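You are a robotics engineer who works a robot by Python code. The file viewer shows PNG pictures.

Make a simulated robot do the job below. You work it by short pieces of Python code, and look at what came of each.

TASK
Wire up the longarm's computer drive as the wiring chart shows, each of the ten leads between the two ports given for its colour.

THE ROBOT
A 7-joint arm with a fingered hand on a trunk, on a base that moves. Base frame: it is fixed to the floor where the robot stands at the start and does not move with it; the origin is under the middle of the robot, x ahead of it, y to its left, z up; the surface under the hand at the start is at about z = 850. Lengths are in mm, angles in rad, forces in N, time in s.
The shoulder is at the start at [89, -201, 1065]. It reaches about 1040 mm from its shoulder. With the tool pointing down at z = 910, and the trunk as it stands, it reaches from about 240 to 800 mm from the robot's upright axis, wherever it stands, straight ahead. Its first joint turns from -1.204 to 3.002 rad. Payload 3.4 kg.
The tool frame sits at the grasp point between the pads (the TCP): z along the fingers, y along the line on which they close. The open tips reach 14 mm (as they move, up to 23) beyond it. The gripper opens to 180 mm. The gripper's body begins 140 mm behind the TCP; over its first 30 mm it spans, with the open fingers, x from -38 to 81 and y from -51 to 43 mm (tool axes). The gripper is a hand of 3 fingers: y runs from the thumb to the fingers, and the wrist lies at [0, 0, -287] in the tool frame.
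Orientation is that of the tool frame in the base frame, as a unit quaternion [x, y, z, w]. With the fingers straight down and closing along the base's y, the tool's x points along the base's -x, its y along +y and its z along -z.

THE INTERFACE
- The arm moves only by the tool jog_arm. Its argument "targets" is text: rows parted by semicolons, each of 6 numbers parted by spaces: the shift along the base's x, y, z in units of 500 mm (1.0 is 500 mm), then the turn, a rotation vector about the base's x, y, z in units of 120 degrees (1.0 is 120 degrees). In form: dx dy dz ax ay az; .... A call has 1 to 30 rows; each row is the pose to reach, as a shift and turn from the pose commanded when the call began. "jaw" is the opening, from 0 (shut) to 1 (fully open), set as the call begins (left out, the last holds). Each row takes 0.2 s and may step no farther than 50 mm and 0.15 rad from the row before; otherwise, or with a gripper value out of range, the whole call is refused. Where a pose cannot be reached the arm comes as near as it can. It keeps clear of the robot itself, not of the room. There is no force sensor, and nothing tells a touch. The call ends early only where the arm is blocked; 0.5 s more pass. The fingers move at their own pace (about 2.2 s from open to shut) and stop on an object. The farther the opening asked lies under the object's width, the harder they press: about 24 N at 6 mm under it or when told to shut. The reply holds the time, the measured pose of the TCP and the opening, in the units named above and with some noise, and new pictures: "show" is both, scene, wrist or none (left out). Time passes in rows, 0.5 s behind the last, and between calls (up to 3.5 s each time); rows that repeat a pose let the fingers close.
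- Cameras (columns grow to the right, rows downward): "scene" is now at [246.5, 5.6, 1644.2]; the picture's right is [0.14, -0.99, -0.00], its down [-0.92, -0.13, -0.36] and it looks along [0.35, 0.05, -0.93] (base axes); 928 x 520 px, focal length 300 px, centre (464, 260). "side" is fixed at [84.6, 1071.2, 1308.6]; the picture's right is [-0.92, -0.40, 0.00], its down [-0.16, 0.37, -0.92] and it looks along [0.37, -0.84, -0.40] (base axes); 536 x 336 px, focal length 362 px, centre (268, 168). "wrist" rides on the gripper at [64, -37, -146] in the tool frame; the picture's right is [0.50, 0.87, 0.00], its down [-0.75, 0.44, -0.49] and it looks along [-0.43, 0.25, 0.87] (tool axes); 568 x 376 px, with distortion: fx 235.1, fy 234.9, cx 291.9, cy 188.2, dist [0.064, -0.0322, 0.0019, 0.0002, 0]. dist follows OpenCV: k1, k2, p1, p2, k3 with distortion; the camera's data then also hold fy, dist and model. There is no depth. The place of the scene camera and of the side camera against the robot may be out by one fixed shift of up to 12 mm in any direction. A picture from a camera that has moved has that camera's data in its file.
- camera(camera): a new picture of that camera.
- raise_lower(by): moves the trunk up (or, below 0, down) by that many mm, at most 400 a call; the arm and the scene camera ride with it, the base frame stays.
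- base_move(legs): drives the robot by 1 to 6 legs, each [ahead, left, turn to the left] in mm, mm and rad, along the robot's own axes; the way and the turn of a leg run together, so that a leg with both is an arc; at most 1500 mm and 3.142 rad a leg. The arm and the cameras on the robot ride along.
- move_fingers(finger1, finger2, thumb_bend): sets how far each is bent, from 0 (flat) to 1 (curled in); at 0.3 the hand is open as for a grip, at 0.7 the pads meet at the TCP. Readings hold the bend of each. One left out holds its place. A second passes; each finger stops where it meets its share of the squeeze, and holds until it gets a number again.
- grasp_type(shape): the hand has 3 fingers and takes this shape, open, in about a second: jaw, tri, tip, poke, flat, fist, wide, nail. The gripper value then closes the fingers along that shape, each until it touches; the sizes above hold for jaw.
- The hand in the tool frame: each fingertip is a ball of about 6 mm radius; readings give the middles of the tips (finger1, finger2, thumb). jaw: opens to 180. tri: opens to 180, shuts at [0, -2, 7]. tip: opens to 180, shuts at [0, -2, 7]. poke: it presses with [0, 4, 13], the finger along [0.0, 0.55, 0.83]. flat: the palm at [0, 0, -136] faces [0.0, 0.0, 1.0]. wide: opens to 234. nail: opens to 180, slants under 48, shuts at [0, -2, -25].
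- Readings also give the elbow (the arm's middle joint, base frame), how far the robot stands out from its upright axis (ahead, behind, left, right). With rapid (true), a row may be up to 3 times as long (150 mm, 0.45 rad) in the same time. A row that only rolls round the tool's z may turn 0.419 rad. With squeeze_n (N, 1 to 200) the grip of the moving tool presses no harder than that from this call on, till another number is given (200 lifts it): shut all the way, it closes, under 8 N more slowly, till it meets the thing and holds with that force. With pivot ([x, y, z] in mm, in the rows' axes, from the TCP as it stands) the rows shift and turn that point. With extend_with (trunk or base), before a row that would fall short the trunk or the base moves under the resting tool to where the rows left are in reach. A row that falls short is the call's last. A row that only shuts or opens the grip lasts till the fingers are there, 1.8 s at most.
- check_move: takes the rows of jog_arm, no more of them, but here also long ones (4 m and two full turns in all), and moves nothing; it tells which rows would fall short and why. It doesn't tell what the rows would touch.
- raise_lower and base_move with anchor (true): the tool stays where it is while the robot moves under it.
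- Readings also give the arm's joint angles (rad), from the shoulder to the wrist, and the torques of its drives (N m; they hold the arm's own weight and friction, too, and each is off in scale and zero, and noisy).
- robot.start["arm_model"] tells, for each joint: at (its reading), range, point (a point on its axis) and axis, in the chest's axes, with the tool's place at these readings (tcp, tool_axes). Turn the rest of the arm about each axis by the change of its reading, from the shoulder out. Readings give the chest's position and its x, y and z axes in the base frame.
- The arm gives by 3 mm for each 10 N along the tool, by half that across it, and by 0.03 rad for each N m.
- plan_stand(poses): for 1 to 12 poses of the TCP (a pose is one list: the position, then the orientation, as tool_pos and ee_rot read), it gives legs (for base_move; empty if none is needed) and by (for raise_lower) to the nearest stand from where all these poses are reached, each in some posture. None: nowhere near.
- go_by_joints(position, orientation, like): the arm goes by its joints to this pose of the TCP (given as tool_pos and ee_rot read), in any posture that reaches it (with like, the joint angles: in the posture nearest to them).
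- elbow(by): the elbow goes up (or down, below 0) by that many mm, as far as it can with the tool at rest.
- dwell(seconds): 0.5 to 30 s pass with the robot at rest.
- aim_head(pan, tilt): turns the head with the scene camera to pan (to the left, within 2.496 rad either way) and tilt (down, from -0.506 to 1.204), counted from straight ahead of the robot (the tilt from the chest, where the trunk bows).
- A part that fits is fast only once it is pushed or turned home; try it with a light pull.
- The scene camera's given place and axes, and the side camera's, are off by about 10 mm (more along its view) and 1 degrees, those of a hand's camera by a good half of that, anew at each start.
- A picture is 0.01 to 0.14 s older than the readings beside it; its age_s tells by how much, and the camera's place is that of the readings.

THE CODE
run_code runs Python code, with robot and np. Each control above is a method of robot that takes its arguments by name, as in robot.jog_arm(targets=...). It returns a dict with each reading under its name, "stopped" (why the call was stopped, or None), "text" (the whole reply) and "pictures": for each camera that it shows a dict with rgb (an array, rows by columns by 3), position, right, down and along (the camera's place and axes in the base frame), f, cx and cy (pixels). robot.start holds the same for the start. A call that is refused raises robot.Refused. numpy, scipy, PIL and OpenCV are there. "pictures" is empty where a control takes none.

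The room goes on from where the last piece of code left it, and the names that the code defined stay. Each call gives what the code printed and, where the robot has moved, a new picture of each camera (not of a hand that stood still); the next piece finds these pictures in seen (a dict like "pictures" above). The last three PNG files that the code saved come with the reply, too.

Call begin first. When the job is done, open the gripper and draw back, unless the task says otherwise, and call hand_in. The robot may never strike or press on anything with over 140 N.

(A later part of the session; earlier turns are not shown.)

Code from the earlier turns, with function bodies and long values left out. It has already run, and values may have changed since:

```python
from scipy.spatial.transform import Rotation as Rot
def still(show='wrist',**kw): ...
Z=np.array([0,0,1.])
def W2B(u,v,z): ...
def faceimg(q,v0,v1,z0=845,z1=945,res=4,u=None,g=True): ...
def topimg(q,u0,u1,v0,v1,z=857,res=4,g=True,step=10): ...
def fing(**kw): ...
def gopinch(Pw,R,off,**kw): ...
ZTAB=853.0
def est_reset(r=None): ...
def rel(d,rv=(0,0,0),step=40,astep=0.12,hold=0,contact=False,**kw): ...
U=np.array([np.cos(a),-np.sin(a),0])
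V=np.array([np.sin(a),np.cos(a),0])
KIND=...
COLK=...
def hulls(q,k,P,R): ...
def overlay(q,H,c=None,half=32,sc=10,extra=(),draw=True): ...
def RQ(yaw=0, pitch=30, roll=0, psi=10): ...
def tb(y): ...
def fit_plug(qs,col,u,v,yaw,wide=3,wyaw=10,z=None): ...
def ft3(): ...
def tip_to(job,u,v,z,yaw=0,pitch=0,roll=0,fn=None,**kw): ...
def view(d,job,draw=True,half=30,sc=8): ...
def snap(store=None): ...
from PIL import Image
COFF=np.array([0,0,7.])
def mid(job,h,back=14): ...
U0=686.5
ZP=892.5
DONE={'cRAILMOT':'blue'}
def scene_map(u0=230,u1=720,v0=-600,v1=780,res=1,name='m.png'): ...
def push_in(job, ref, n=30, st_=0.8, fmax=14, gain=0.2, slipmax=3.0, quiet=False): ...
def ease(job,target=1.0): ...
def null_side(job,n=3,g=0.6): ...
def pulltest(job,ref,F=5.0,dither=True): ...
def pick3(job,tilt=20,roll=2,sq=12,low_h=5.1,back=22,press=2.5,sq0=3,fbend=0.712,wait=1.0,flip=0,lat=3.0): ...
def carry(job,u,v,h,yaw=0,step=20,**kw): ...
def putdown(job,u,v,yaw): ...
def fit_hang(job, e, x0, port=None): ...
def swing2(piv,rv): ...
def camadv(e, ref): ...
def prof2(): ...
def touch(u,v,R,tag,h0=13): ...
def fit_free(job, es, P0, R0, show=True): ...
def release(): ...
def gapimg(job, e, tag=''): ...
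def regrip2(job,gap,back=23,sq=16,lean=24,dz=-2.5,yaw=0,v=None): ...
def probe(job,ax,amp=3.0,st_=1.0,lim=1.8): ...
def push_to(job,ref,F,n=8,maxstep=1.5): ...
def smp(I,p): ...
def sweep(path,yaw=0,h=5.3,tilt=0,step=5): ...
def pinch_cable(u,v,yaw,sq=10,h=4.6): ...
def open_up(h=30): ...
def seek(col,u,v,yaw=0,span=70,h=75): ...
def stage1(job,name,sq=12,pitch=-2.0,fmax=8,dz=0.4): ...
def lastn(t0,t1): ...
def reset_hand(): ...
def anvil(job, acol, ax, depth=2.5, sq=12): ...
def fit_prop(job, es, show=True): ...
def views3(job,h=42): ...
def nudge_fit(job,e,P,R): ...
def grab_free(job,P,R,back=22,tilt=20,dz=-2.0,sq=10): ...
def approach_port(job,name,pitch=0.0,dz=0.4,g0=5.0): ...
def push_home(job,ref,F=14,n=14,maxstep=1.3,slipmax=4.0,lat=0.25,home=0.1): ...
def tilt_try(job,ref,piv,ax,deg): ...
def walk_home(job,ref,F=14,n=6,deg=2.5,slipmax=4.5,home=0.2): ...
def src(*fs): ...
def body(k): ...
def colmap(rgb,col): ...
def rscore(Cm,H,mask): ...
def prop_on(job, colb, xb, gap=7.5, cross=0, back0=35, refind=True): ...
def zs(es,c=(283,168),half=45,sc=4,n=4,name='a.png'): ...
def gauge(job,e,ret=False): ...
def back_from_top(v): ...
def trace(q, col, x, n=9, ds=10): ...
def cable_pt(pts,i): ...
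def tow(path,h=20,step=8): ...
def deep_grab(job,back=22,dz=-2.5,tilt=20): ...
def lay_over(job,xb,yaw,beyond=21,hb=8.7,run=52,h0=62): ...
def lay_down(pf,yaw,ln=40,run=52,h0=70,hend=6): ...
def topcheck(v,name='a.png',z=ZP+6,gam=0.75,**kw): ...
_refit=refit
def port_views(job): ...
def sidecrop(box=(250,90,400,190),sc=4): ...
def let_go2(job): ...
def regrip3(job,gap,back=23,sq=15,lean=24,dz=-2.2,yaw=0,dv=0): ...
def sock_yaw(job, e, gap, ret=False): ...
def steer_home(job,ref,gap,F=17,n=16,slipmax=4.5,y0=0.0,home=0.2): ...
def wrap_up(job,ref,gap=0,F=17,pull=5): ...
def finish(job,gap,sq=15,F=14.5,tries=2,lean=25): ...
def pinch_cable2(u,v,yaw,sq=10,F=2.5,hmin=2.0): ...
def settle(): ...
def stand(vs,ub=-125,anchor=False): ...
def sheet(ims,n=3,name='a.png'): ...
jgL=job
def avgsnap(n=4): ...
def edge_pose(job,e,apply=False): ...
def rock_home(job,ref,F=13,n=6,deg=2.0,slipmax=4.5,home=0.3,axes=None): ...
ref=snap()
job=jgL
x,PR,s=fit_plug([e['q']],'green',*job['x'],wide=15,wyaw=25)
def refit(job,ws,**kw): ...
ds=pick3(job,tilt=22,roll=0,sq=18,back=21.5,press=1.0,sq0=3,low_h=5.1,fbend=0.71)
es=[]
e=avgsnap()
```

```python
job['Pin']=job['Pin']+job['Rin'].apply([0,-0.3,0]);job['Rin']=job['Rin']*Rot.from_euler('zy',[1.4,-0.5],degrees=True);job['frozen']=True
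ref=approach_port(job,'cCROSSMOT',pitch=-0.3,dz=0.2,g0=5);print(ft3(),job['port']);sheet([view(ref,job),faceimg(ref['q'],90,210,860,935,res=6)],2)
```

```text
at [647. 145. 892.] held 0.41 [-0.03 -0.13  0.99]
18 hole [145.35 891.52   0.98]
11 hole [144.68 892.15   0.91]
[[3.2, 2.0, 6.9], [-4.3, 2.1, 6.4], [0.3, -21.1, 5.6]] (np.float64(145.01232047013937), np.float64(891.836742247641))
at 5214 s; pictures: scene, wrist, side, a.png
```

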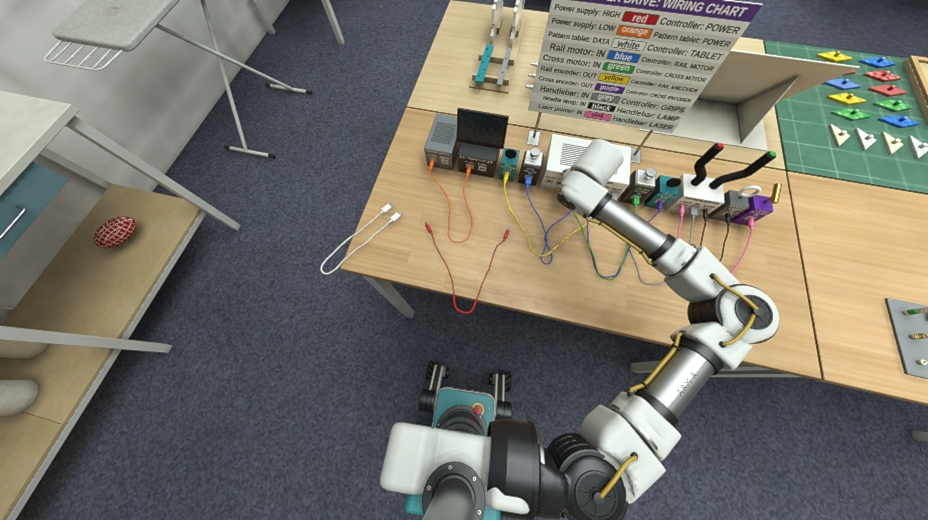

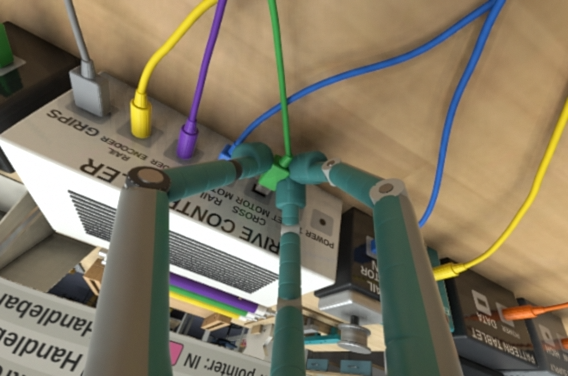

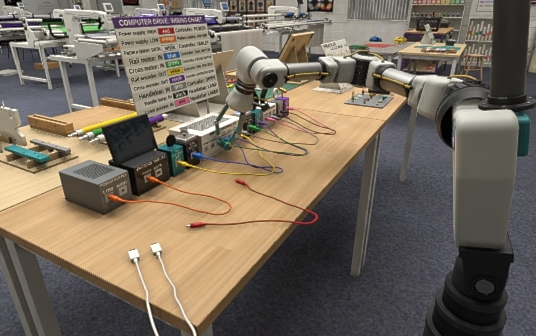

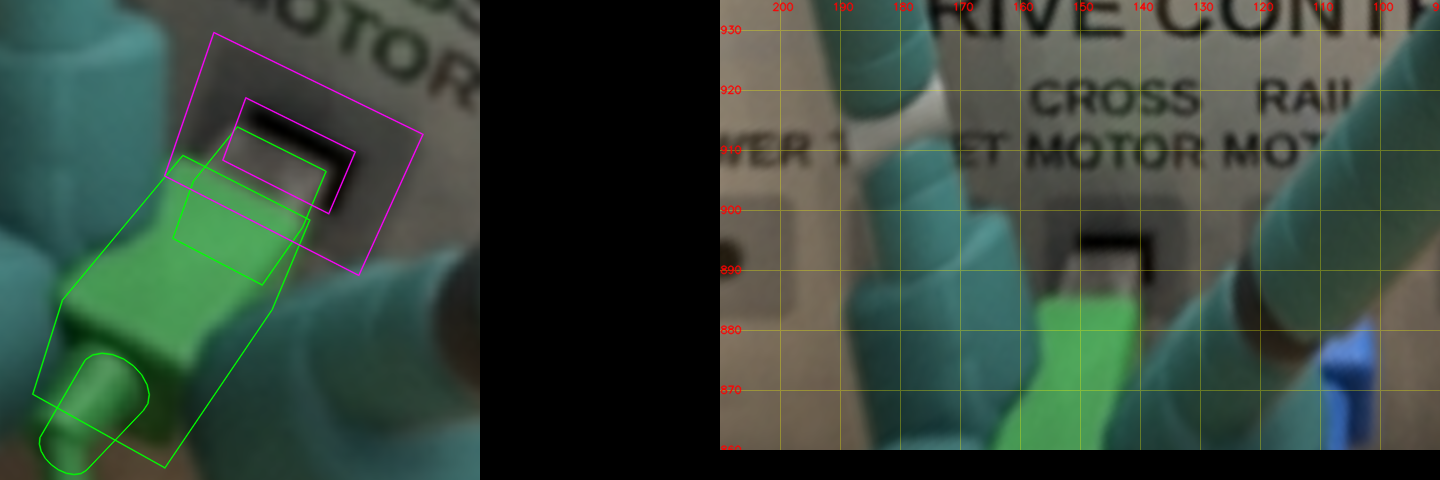

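```python
job['Pin']=job['Pin']+job['Rin'].apply([0,0.5,0]);job['port']=(job['port'][0]-0.4,job['port'][1]-0.1)
v,z=job['port'];tip_to(job,U0-5.5,v,z+0.1,step=3,pitch=-0.3);tip_to(job,U0-4,v,z+0.1,step=3,pitch=-0.3);ref=snap();job['ref']=ref;job['tau0']=np.array(ref['r']['joint torques'])
seq=push_in(job,ref,n=22,st_=.9,fmax=8,gain=.15,slipmax=2);g=gauge(job,seq[-1]);y,im=sock_yaw(job,seq[-1],np.clip(g,0,11.6),True);print(g,y);sheet([view(x,job) for x in (ref,seq[-1])]+[im,gauge(job,seq[-1],True)[1]],4)
```

```text
cmd -3.2 depth -3.3 slip 0.0 (1.00) F [-0.2  0.1  0.3] v,z [0.1 0.3]
cmd -2.3 depth -2.3 slip 0.0 (1.00) F [ 0.3  0.  -0.5] v,z [0.1 0.3]
cmd -1.4 depth -1.5 slip 0.1 (1.00) F [-0.1  0.   0. ] v,z [0.1 0.3]
cmd -0.5 depth -0.5 slip 0.1 (1.00) F [ 0.3  0.2 -0.6] v,z [0.1 0.3]
cmd 0.4 depth -0.2 slip 0.2 (0.99) F [-1.3  0.3  0.3] v,z [0.1 0.3]
cmd 1.3 depth 0.0 slip 0.3 (0.99) F [-2.8  0.3  0.5] v,z [0.1 0.3]
cmd 2.2 depth 0.9 slip 0.5 (0.99) F [-2.3  0.3 -0.4] v,z [0.1 0.3]
cmd 3.1 depth 1.3 slip 0.8 (0.99) F [-3.   0.7 -1.2] v,z [0.1 0.3]
cmd 4.0 depth 1.2 slip 0.8 (0.99) F [-5.6  0.3  0.4] v,z [0.1 0.3]
cmd 4.9 depth 2.2 slip 0.8 (0.99) F [-5.2  0.2  0. ] v,z [0.1 0.3]
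cmd 5.8 depth 2.3 slip 1.0 (0.98) F [-7.4  0.6  0.7] v,z [0.1 0.3]
cmd 6.7 depth 3.9 slip 0.9 (0.98) F [-5.3  0.1 -0.1] v,z [0.1 0.3]
cmd 7.6 depth 4.7 slip 1.1 (0.98) F [-5.3  0.3 -0.7] v,z [0.1 0.3]
cmd 8.5 depth 4.2 slip 1.3 (0.97) F [-8.8  0.5 -0.1] v,z [0.1 0.3]
end: force peak 8.8 depth 4.2
6.0 -0.38673293215797355
at 5227 s; pictures: scene, wrist, side, a.png
```

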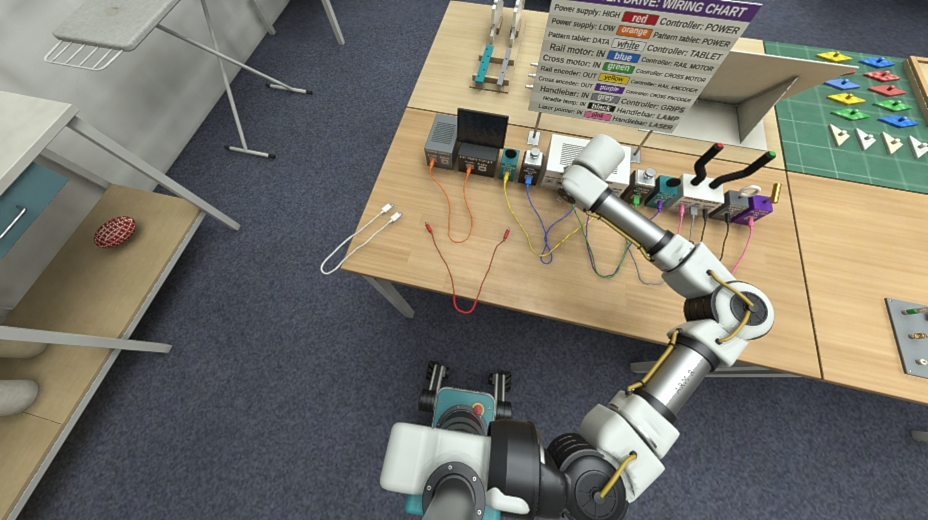

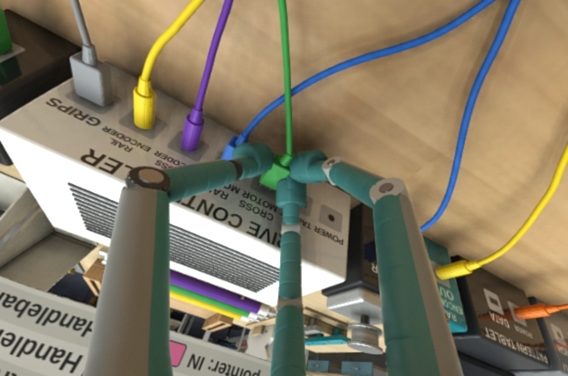

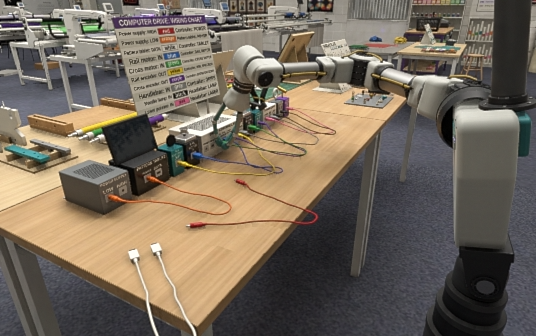

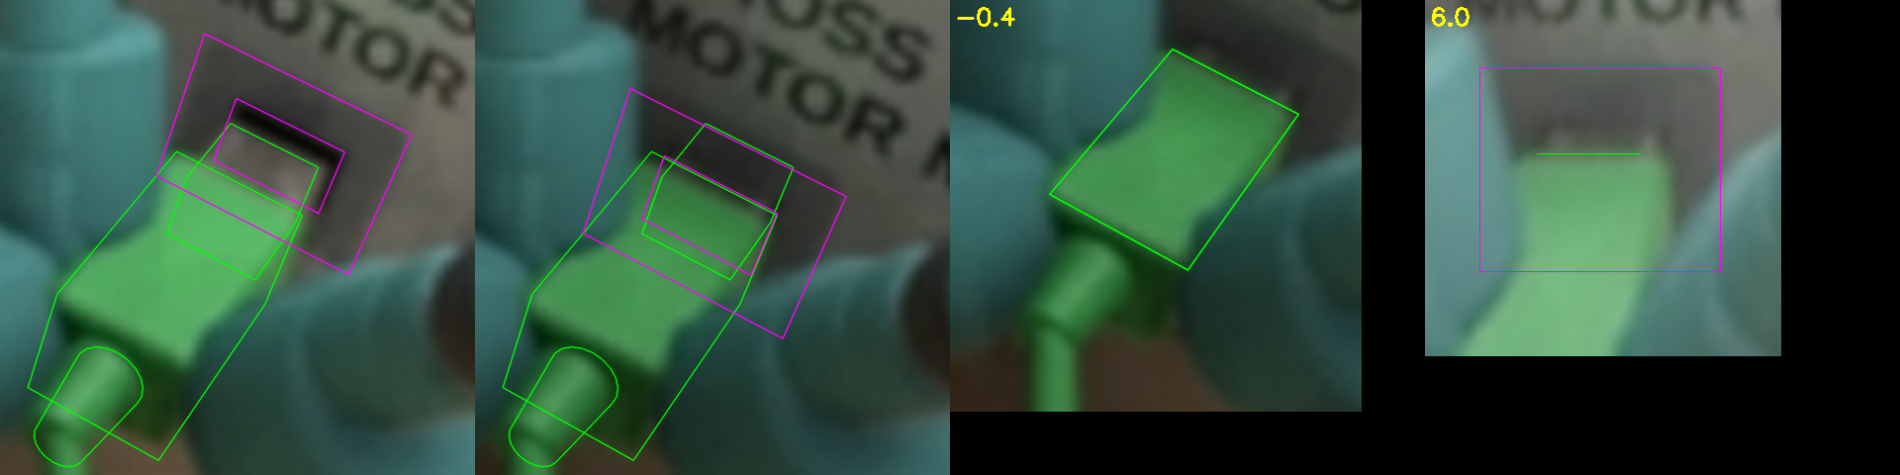

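```python
why,g=rock_home(job,ref,F=15.5,n=6,deg=2.0,home=0.2,axes=[V,Z,U])
```

```text
push [-15.6   0.2   1. ] slip 2.2 depth 6.2 gauge 4.6 | rock [-10.6  -0.7  -0. ] slip 2.1 depth 8.0 gauge 2.7 yaw 0.2 [0.3, -21.1, 5.6]
push [-15.9  -0.3   1.2] slip 2.6 depth 9.7 gauge 1.0 | rock [-13.6   0.3   0.3] slip 2.7 depth 10.3 gauge 0.8 yaw 0.8 [0.3, -21.1, 5.6]
push [-16.6   0.2   0.8] slip 2.8 depth 10.0 gauge 0.6 | rock [-16.9   0.9   0.5] slip 2.8 depth 9.9 gauge 0.8 yaw 0.6 [-0.3, -21.8, 6.8]
push [-16.9   0.9   0.5] slip 2.8 depth 9.9 gauge 0.8 | rock [-15.9   1.5   0.4] slip 2.8 depth 10.2 gauge 0.7 yaw 1.3 [-0.3, -21.8, 6.8]
push [-15.9   1.5   0.4] slip 2.8 depth 10.2 gauge 0.7 | rock [-14.2   0.7   0.5] slip 3.1 depth 10.5 gauge 0.8 yaw 1.2 [-0.3, -20.6, 5.9]
push [-16.2   0.3   0.9] slip 3.2 depth 10.3 gauge 0.8 | rock [-17.1   1.2   0.9] slip 3.3 depth 9.9 gauge 0.6 yaw 0.0 [0.1, -22.9, 6.0]
end: steps
at 5248 s; pictures: scene, wrist, side, a.png
```

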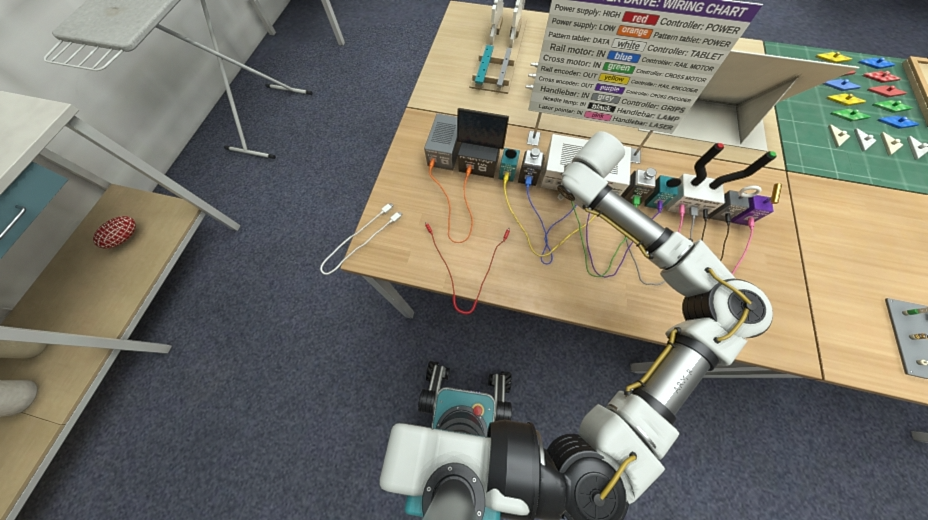

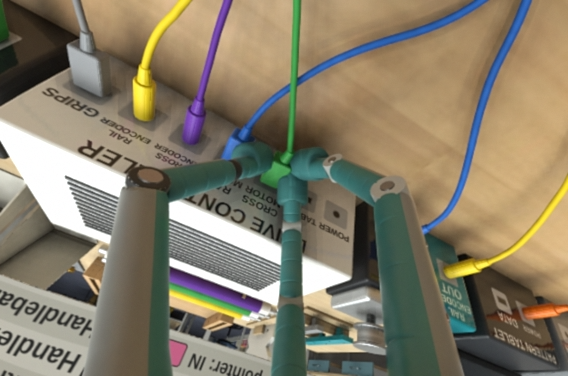

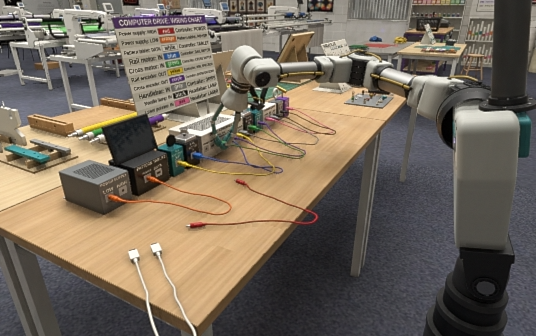

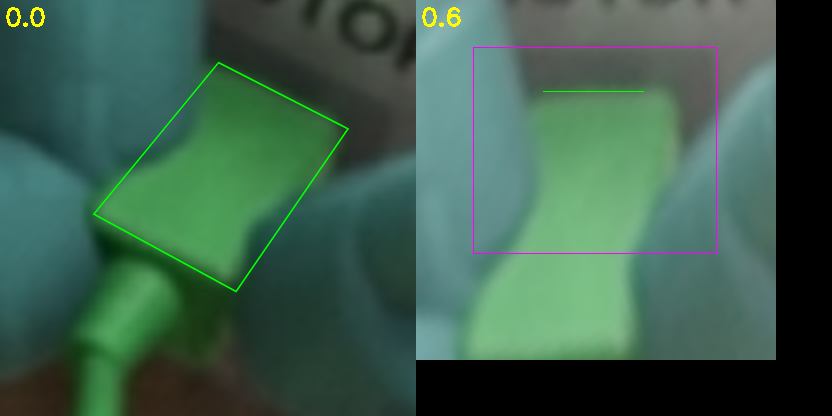

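```python
def let_go2(job,dth=4.0,fb_=0.697):
    ease(job,0.3);null_side(job,n=2);still('none',squeeze_n=200)
    fing(finger1=fb_,finger2=fb_,thumb_bend=tb(ft3()[2][1]-dth))
    rel(-U*10+Z*12,step=6,contact=True);rel(-U*4+Z*14,step=8,contact=True);fing(finger1=0.665,finger2=0.665,thumb_bend=0.6);rel(-U*12+Z*8,contact=True);est_reset(still('none'))
print(ease(job,0));print(null_side(job));e=pulltest(job,ref,5,dither=False);print(gauge(job,e))
let_go2(job,dth=3.2);DONE['cCROSSMOT']='green';im=topcheck(140,z=ZP+5,w=80,res=10)
```

```text
[1.3  0.83 0.37]
[4.7 0.  0.5]
pull (N, moved mm): []
0.8
at 5267 s; pictures: scene, wrist, side, a.png
```

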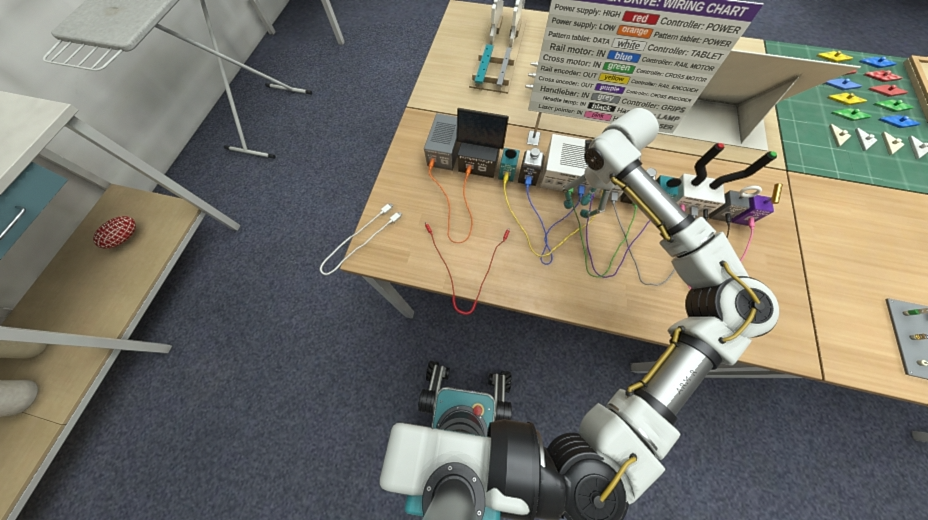

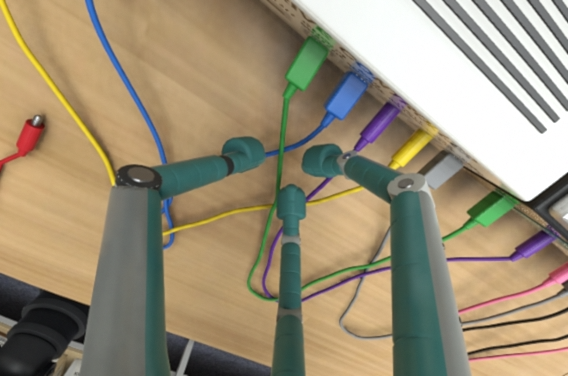

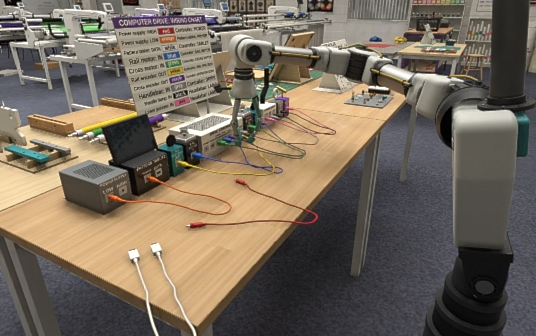

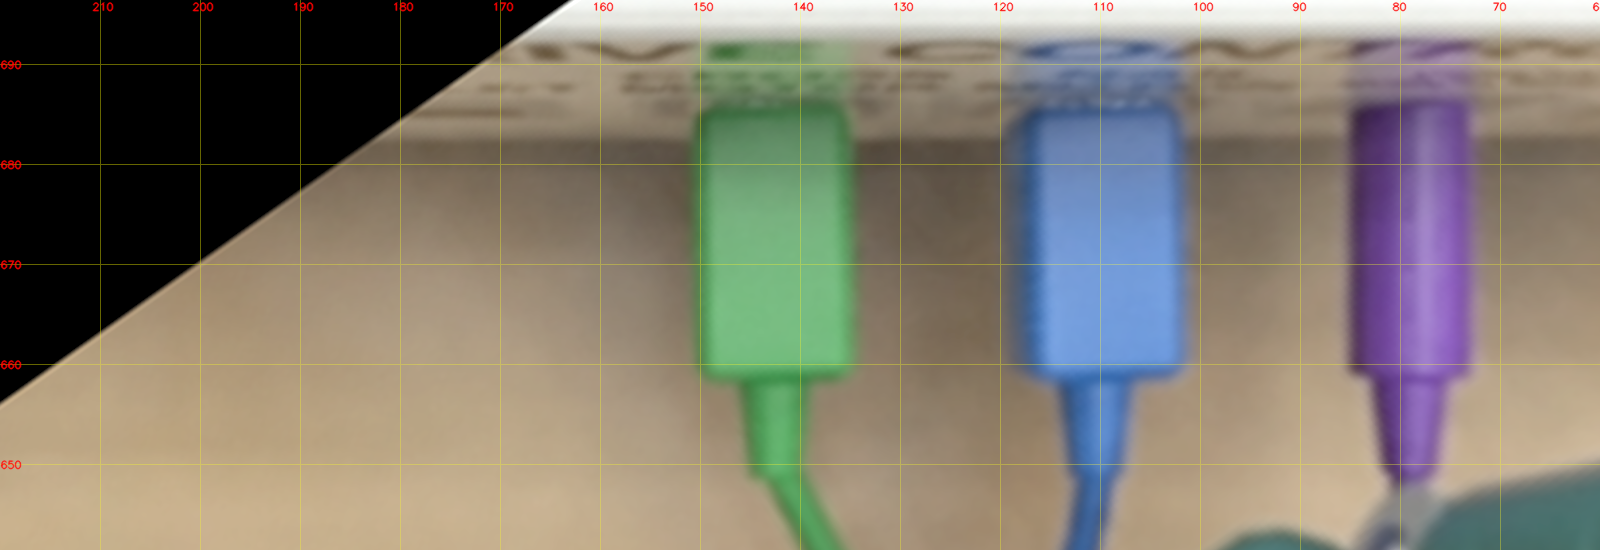

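```python
back_from_top(140);gopinch(W2B(520,220,ZTAB+110),RQ(0,8,0,0),COFF,step=30);stand(440)
job=dict(col='white',k=KIND[COLK['white']],x=np.array([478,645,-35.]));gopinch(mid(job,60,5),RQ(-35,10,0,0),np.array([-3,-6,7.]),step=30);e=snap()
x,PR,s=fit_plug([e['q']],'white',*job['x'],wide=12,wyaw=15);print(np.round(x,1),s);job['x']=x
sheet([overlay(e['q'],hulls(e['q'],job['k'],*PR),half=50,sc=6),topimg(e['q'],420,540,590,720,z=861,res=5)],2);scene_map(u0=180,u1=700,v0=150,v1=850,res=1.6)
```

```text
base at [-61.2, 652.0, -0.003] tool [521. 559. 972.]
[475.1 651.2 -32.1] 0.7893611577840561
at 5286 s; pictures: scene, wrist, side, a.png, m.png
```

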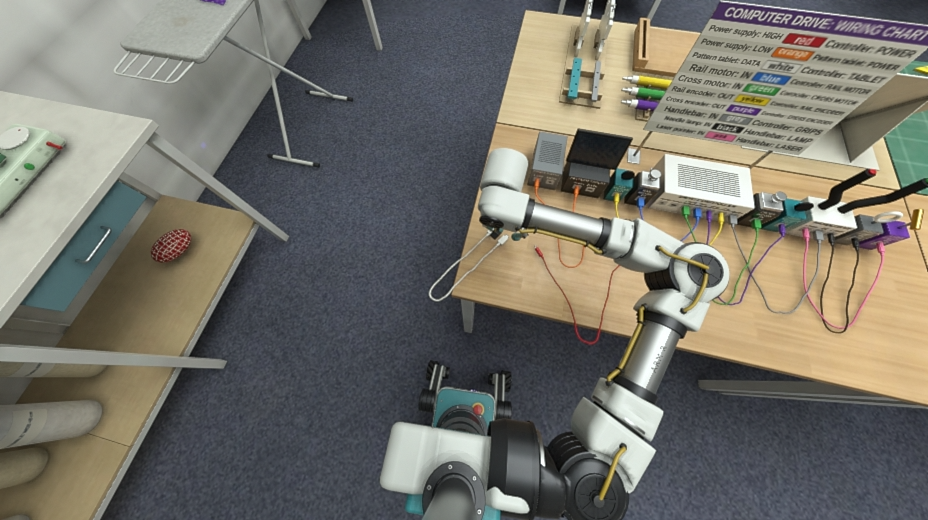

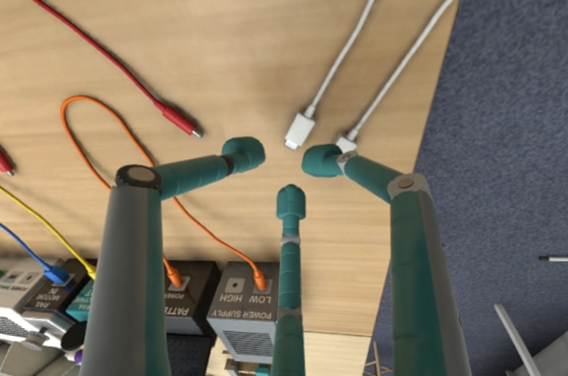

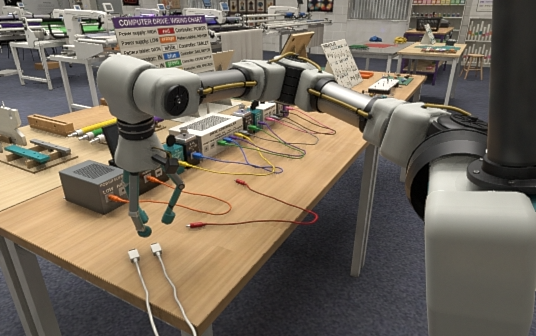

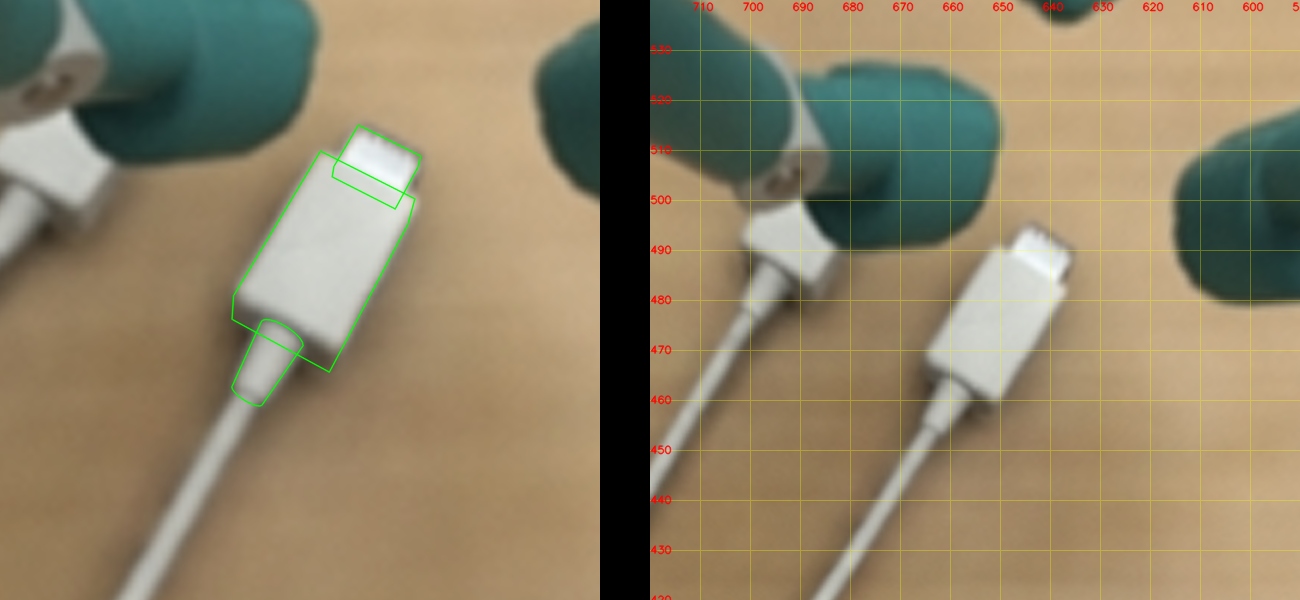

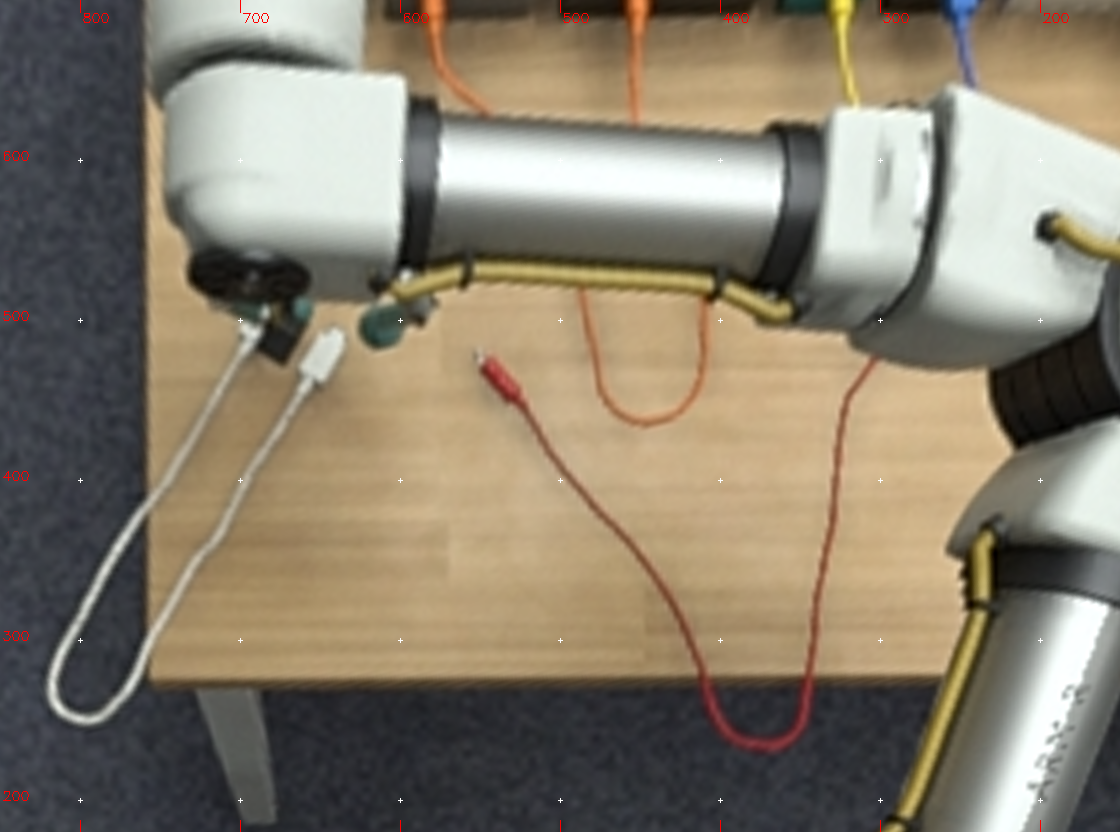

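```python
ds=pick3(job,tilt=20,roll=1,sq=12,back=20,press=2.5,sq0=3,low_h=4.5,fbend=0.708);job['ty']=ft3()[2][1]
e=carry(job,480,625,22,yaw=-36,step=8);sheet([view(x,job) for x in (ds[0],ds[-1],e)],3)
putdown(job,442,602,-42);jwR=job;print(job['x']);rel(Z*30)
job=dict(col='red',k=KIND[COLK['red']],x=np.array([462,537,40.]));gopinch(mid(job,55,30),RQ(40,5,0,0),np.array([-3,-6,7.]),step=30);e=snap()
x,PR,s=fit_plug([e['q']],'red',*job['x'],wide=10,wyaw=15);print(np.round(x,1),s);job['x']=x;pts=trace(e['q'],'red',x);print(np.round(pts).tolist(),cable_pt(pts,4))
Image.fromarray(topimg(e['q'],360,520,440,640,z=857,res=5)).save('b.png')
```

```text
preset [[6.8, 3.1, 7.4], [-5.6, 3.3, 8.4], [0.2, -29.0, 7.0]]
fit [475.96 651.09 -32.46] 0.68
fit [474.97 651.72 -32.58] 0.65
fit [474.88 652.69 -33.36] 0.7
shut [[4.1, 2.3, 7.0], [-5.2, 3.2, 8.3], [-0.3, -25.2, 7.2]] 16.6
hand fit: shift [-0.44 -0.09  0.01] yaw,pitch,roll [ 0.63 -0.22 -0.02] score 8.51 0.59
[[-22.8, 13.0, 0.1], [-13.6, 13.9, 2.1], [-18.5, -14.5, 1.0]]
pressed [[4.1, 2.3, 7.0], [-4.6, 2.6, 8.1], [-0.3, -25.2, 7.2]] [-0.79  0.36  3.98] [-0.29  0.01  1.  ]
squeezed [[2.7, 2.5, 7.1], [-4.3, 1.4, 7.2], [0.0, -24.0, 7.1]] [-1.23 -0.46  2.91] [-0.04  0.4   0.97]
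lifted [[4.0, 1.8, 7.3], [-5.5, 1.4, 8.2], [0.0, -24.0, 7.1]] [0.38 0.34 0.97]
hand fit: shift [ 0.31  0.32 -0.07] yaw,pitch,roll [-0.43 -0.26 -0.18] score 8.47 0.59
in hand [-17.4  -10.54  14.63] [-0.94 -0.01  0.35] tips on plug [[-22.8, 12.1, -0.4], [-13.5, 11.8, 2.1], [-18.8, -13.7, 0.7]]
at [480. 625. 875.] held 0.58 [-0.03  0.02  1.  ]
fit [441.49 604.27 -43.46] 0.67
[441.49 604.27 -43.46]
[459.8 541.2  41.5] 0.8546723576576952
[[442.0, 525.0], [433.0, 521.0], [424.0, 516.0], [416.0, 511.0], [408.0, 505.0], [401.0, 498.0], [393.0, 491.0], [386.0, 485.0], [378.0, 478.0], [371.0, 471.0]] (np.float64(408.15228771257665), np.float64(504.63441026050435), np.float64(40.20445872263216))
at 5315 s; pictures: scene, wrist, side, a.png, b.png
```

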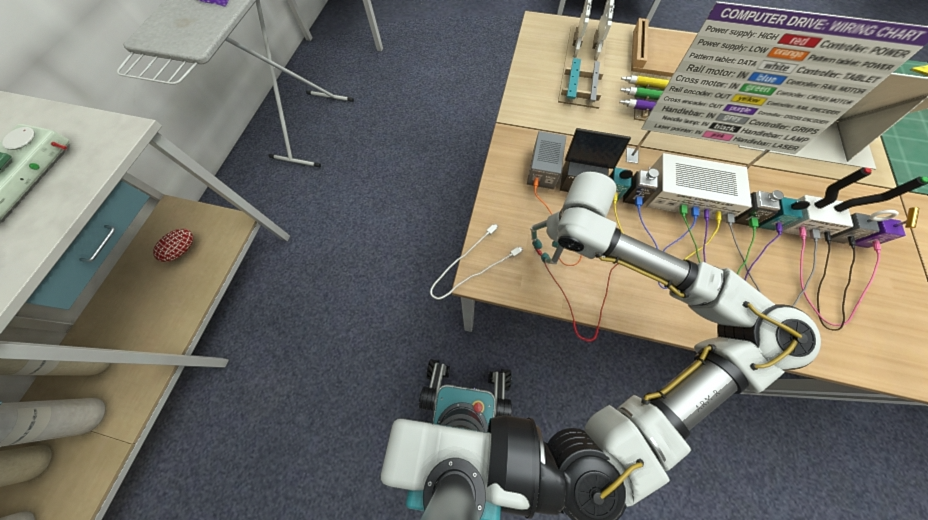

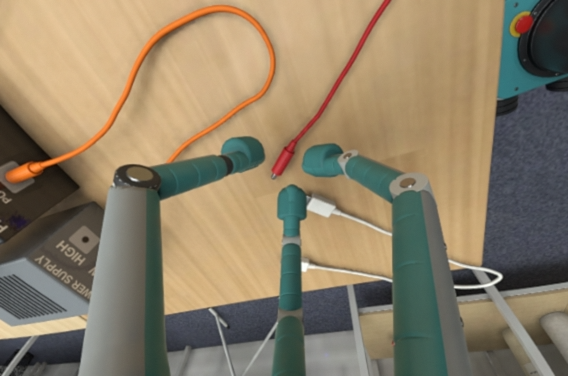

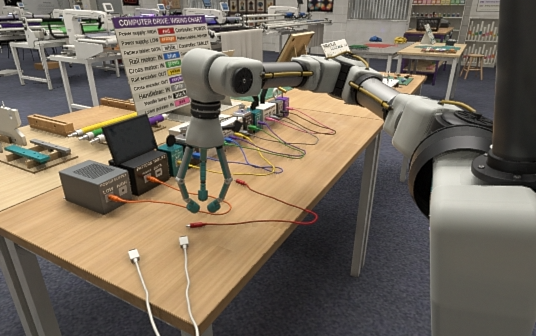

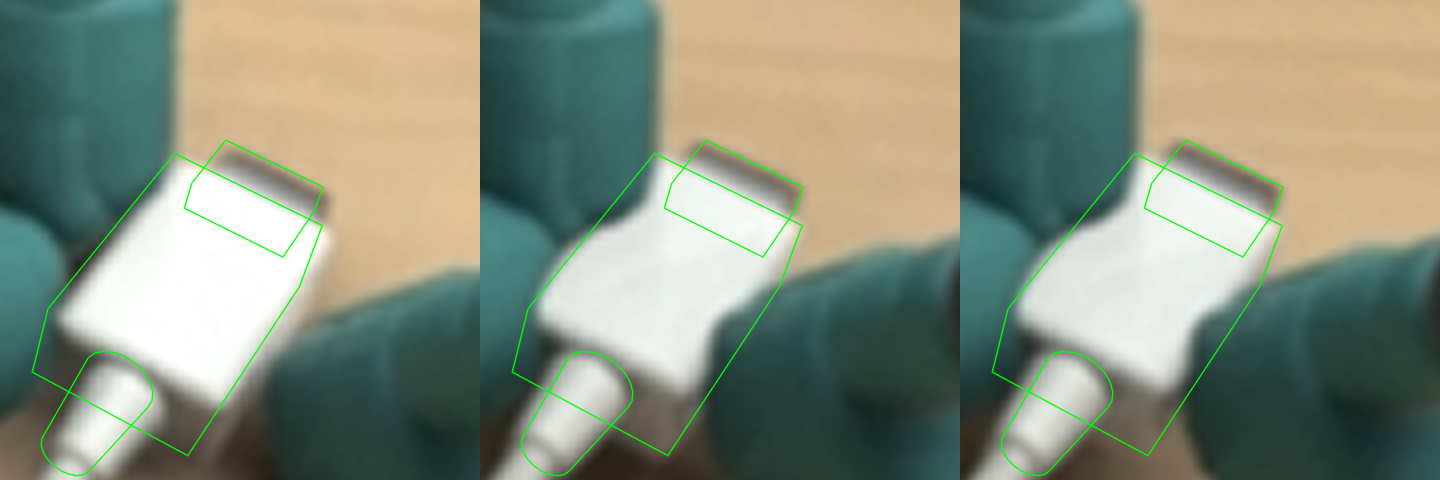

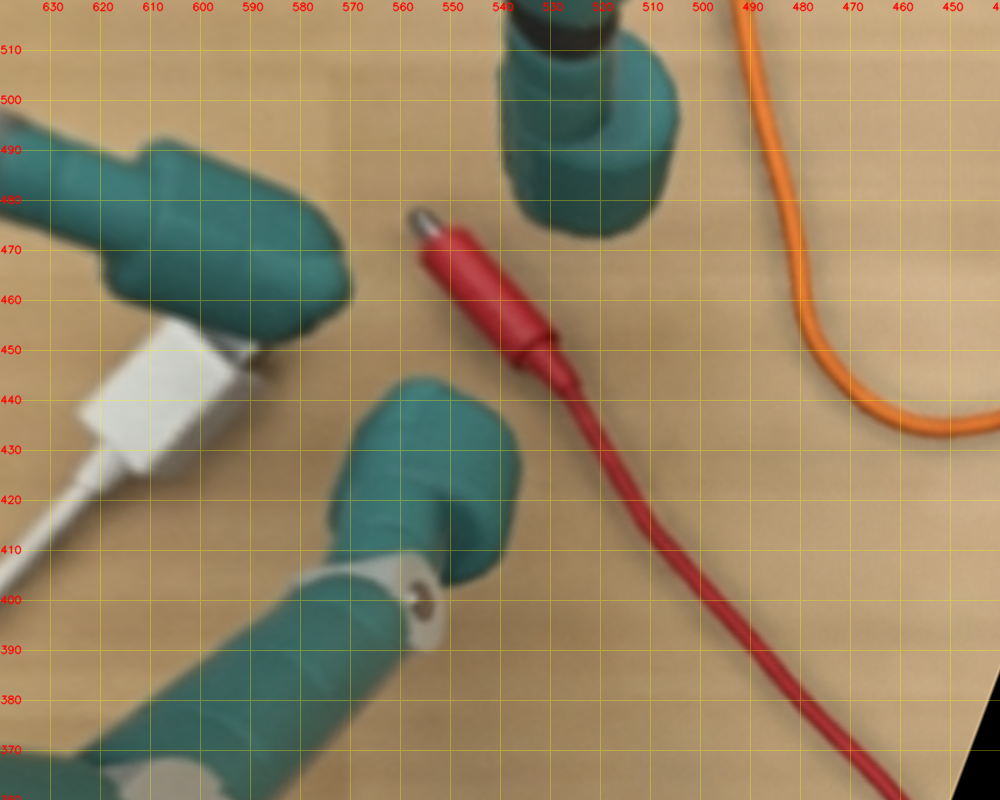

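```python
es=pinch_cable(407.8,504.3,42,sq=10,h=4.6);e=tow([(409,506,42)],h=35,step=5);print(ft3());zs(es+[e],half=60,sc=3)
if ft3()[2][1]<-7.5:
    e=tow([(412,515,42)],h=74,step=8);e=tow([(430,575,46)],h=74,step=10)
    s=lay_over(job,jwR['x'],46,h0=72,beyond=21,run=46);print(s)
```

```text
[[4.2, 1.7, 8.1], [-1.8, 2.0, 7.6], [0.0, -7.2, 7.4]]
[[4.2, 1.7, 8.1], [-1.8, 2.0, 7.6], [0.0, -7.2, 7.4]]
[[4.2, 1.7, 8.1], [-1.8, 2.0, 7.6], [0.0, -7.2, 7.4]]
at 5326 s; pictures: scene, wrist, side, a.png
```

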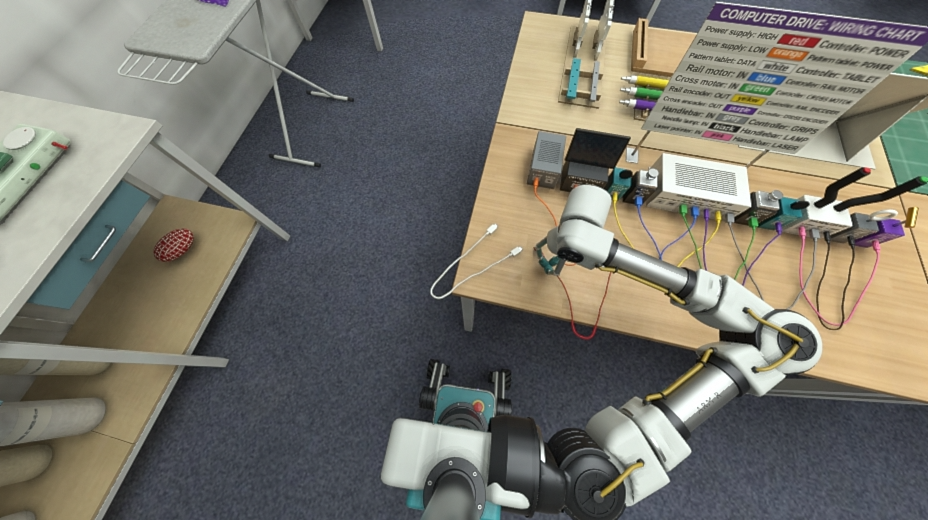

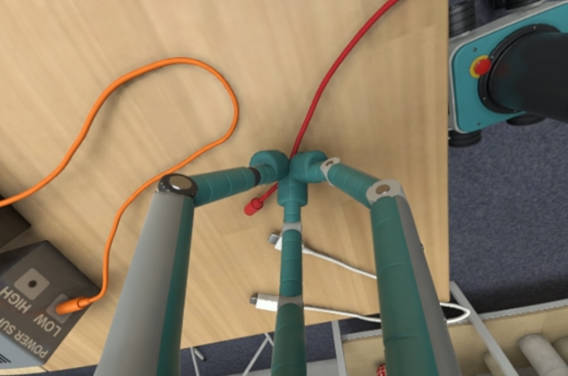

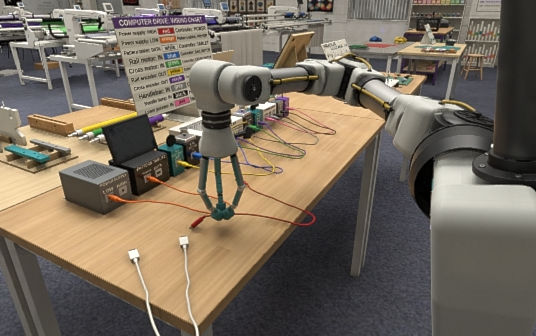

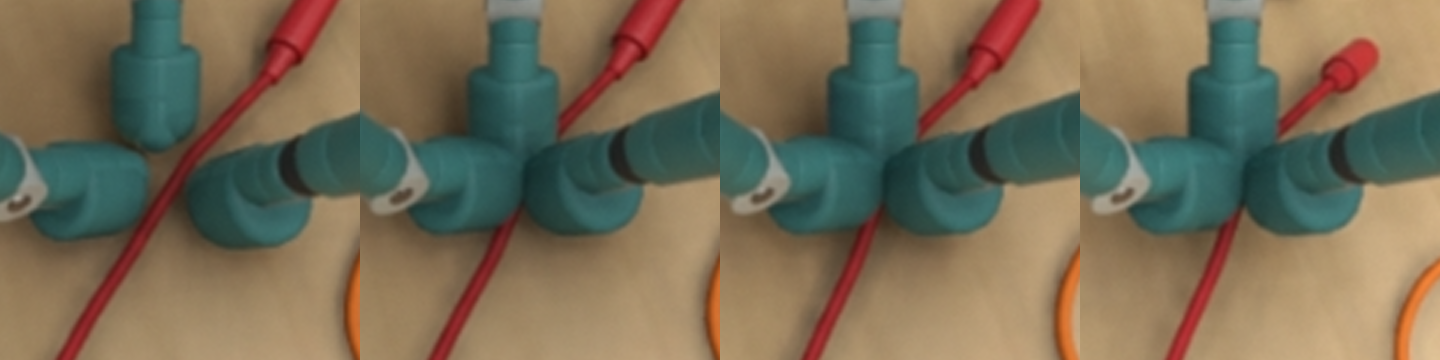

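```python
e=tow([(412,515,42)],h=74,step=6);e=tow([(430,575,46)],h=74,step=8);print(ft3())
s=lay_over(job,jwR['x'][:2]+3*np.array([-.72,.69]),48,h0=72,beyond=21,run=46);print(s)
```

```text
[[3.8, 2.0, 9.8], [-1.8, 2.0, 7.6], [0.0, -7.2, 7.4]]
lies at [468.9 633.3  59.4] 0.64
0.641992539733069
at 5347 s; pictures: scene, wrist, side, b.png
```

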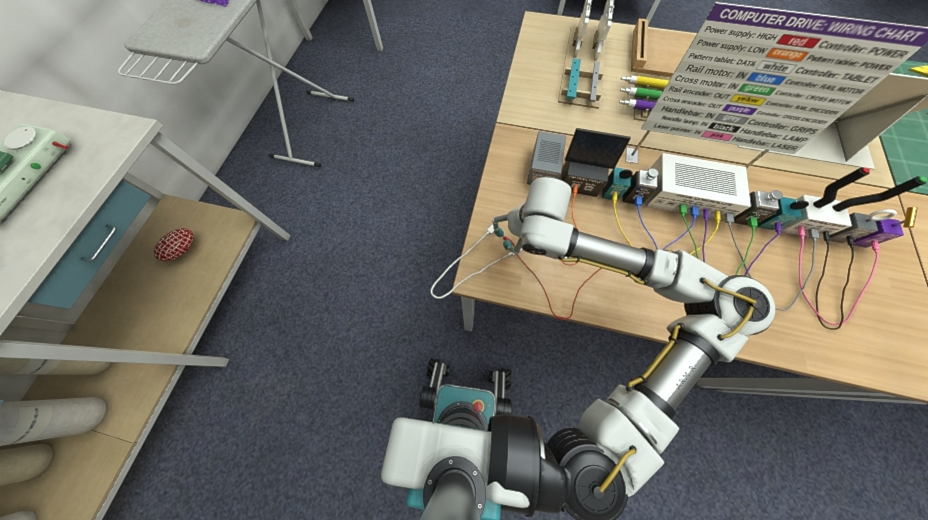

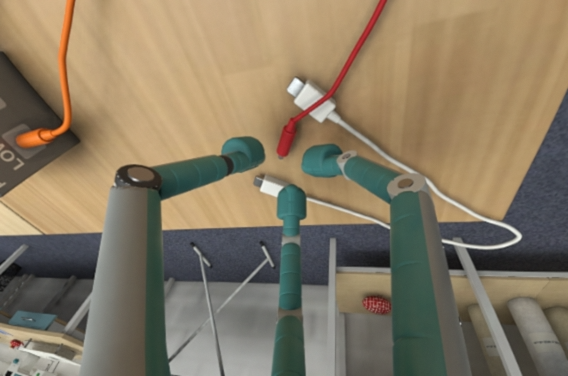

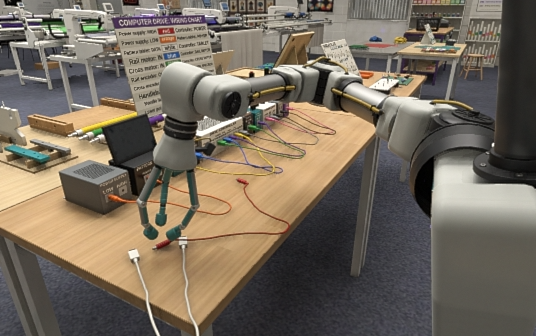

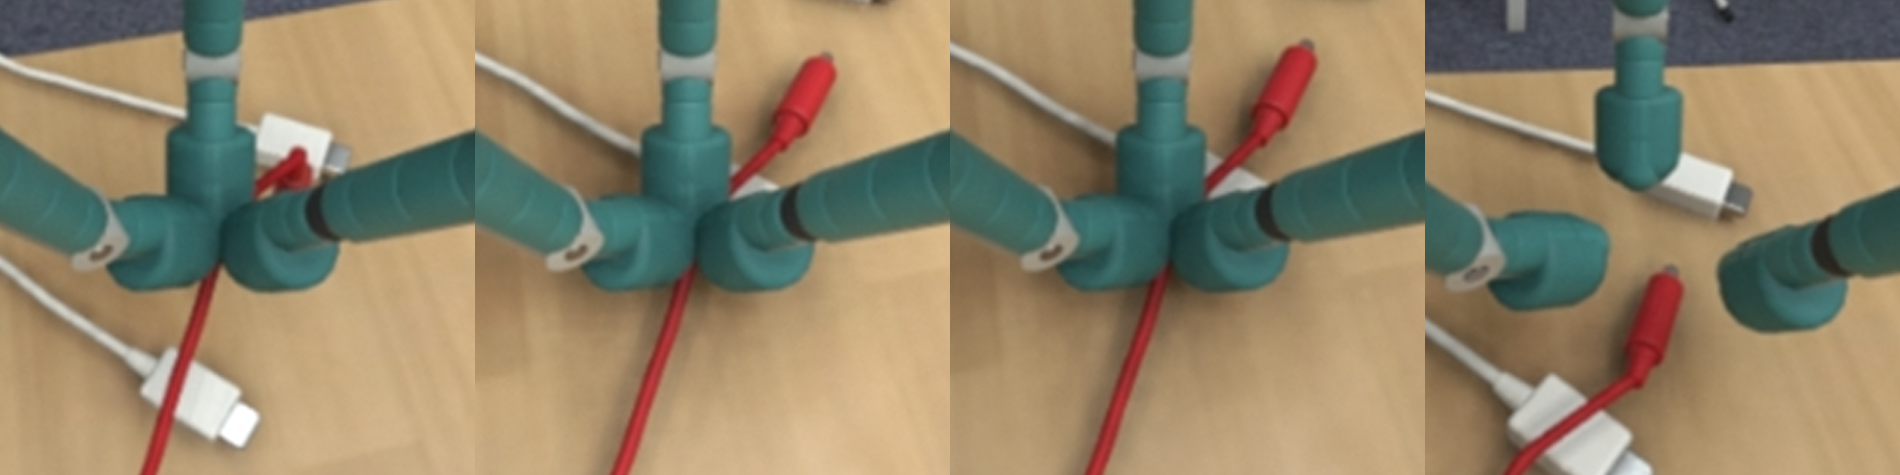

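```python
print(job['k']);deep_grab(job,back=21.5,dz=-2.4)
```

```text
{'round': True, 'L': 27.3, 'w': 11.2, 'h': 11.2, 'Lt': 9.0, 'wt': 5.5, 'ht': 5.5, 'ch': 1.3}
front [475.8 645.4 859. ] pitch -11.5 yaw 60.5 score 6.24; axis at the grip 10.4 over the table
nudge [-0.3  0.5]
nudge [0.5 0.5]
3 N [[4.2, 1.8, 8.0], [-4.6, 2.1, 8.1], [0.0, -18.6, 7.5]]
10 N [[4.2, 1.8, 8.0], [-3.7, 1.6, 8.1], [-0.2, -17.7, 6.7]] [ 0.2 -0.   0.1]
hand fit: shift [0.83 0.11 0.12] yaw,pitch,roll [-1.49 -0.71 -0.  ] score 6.07 0.49
in hand [-21.41  -7.75  12.47] [-0.94 -0.03  0.35] tips on plug [[-25.8, 8.9, -4.9], [-18.4, 8.9, -2.2], [-21.6, -10.5, -2.1]]
at 5367 s; pictures: scene, wrist, side, a.png
```

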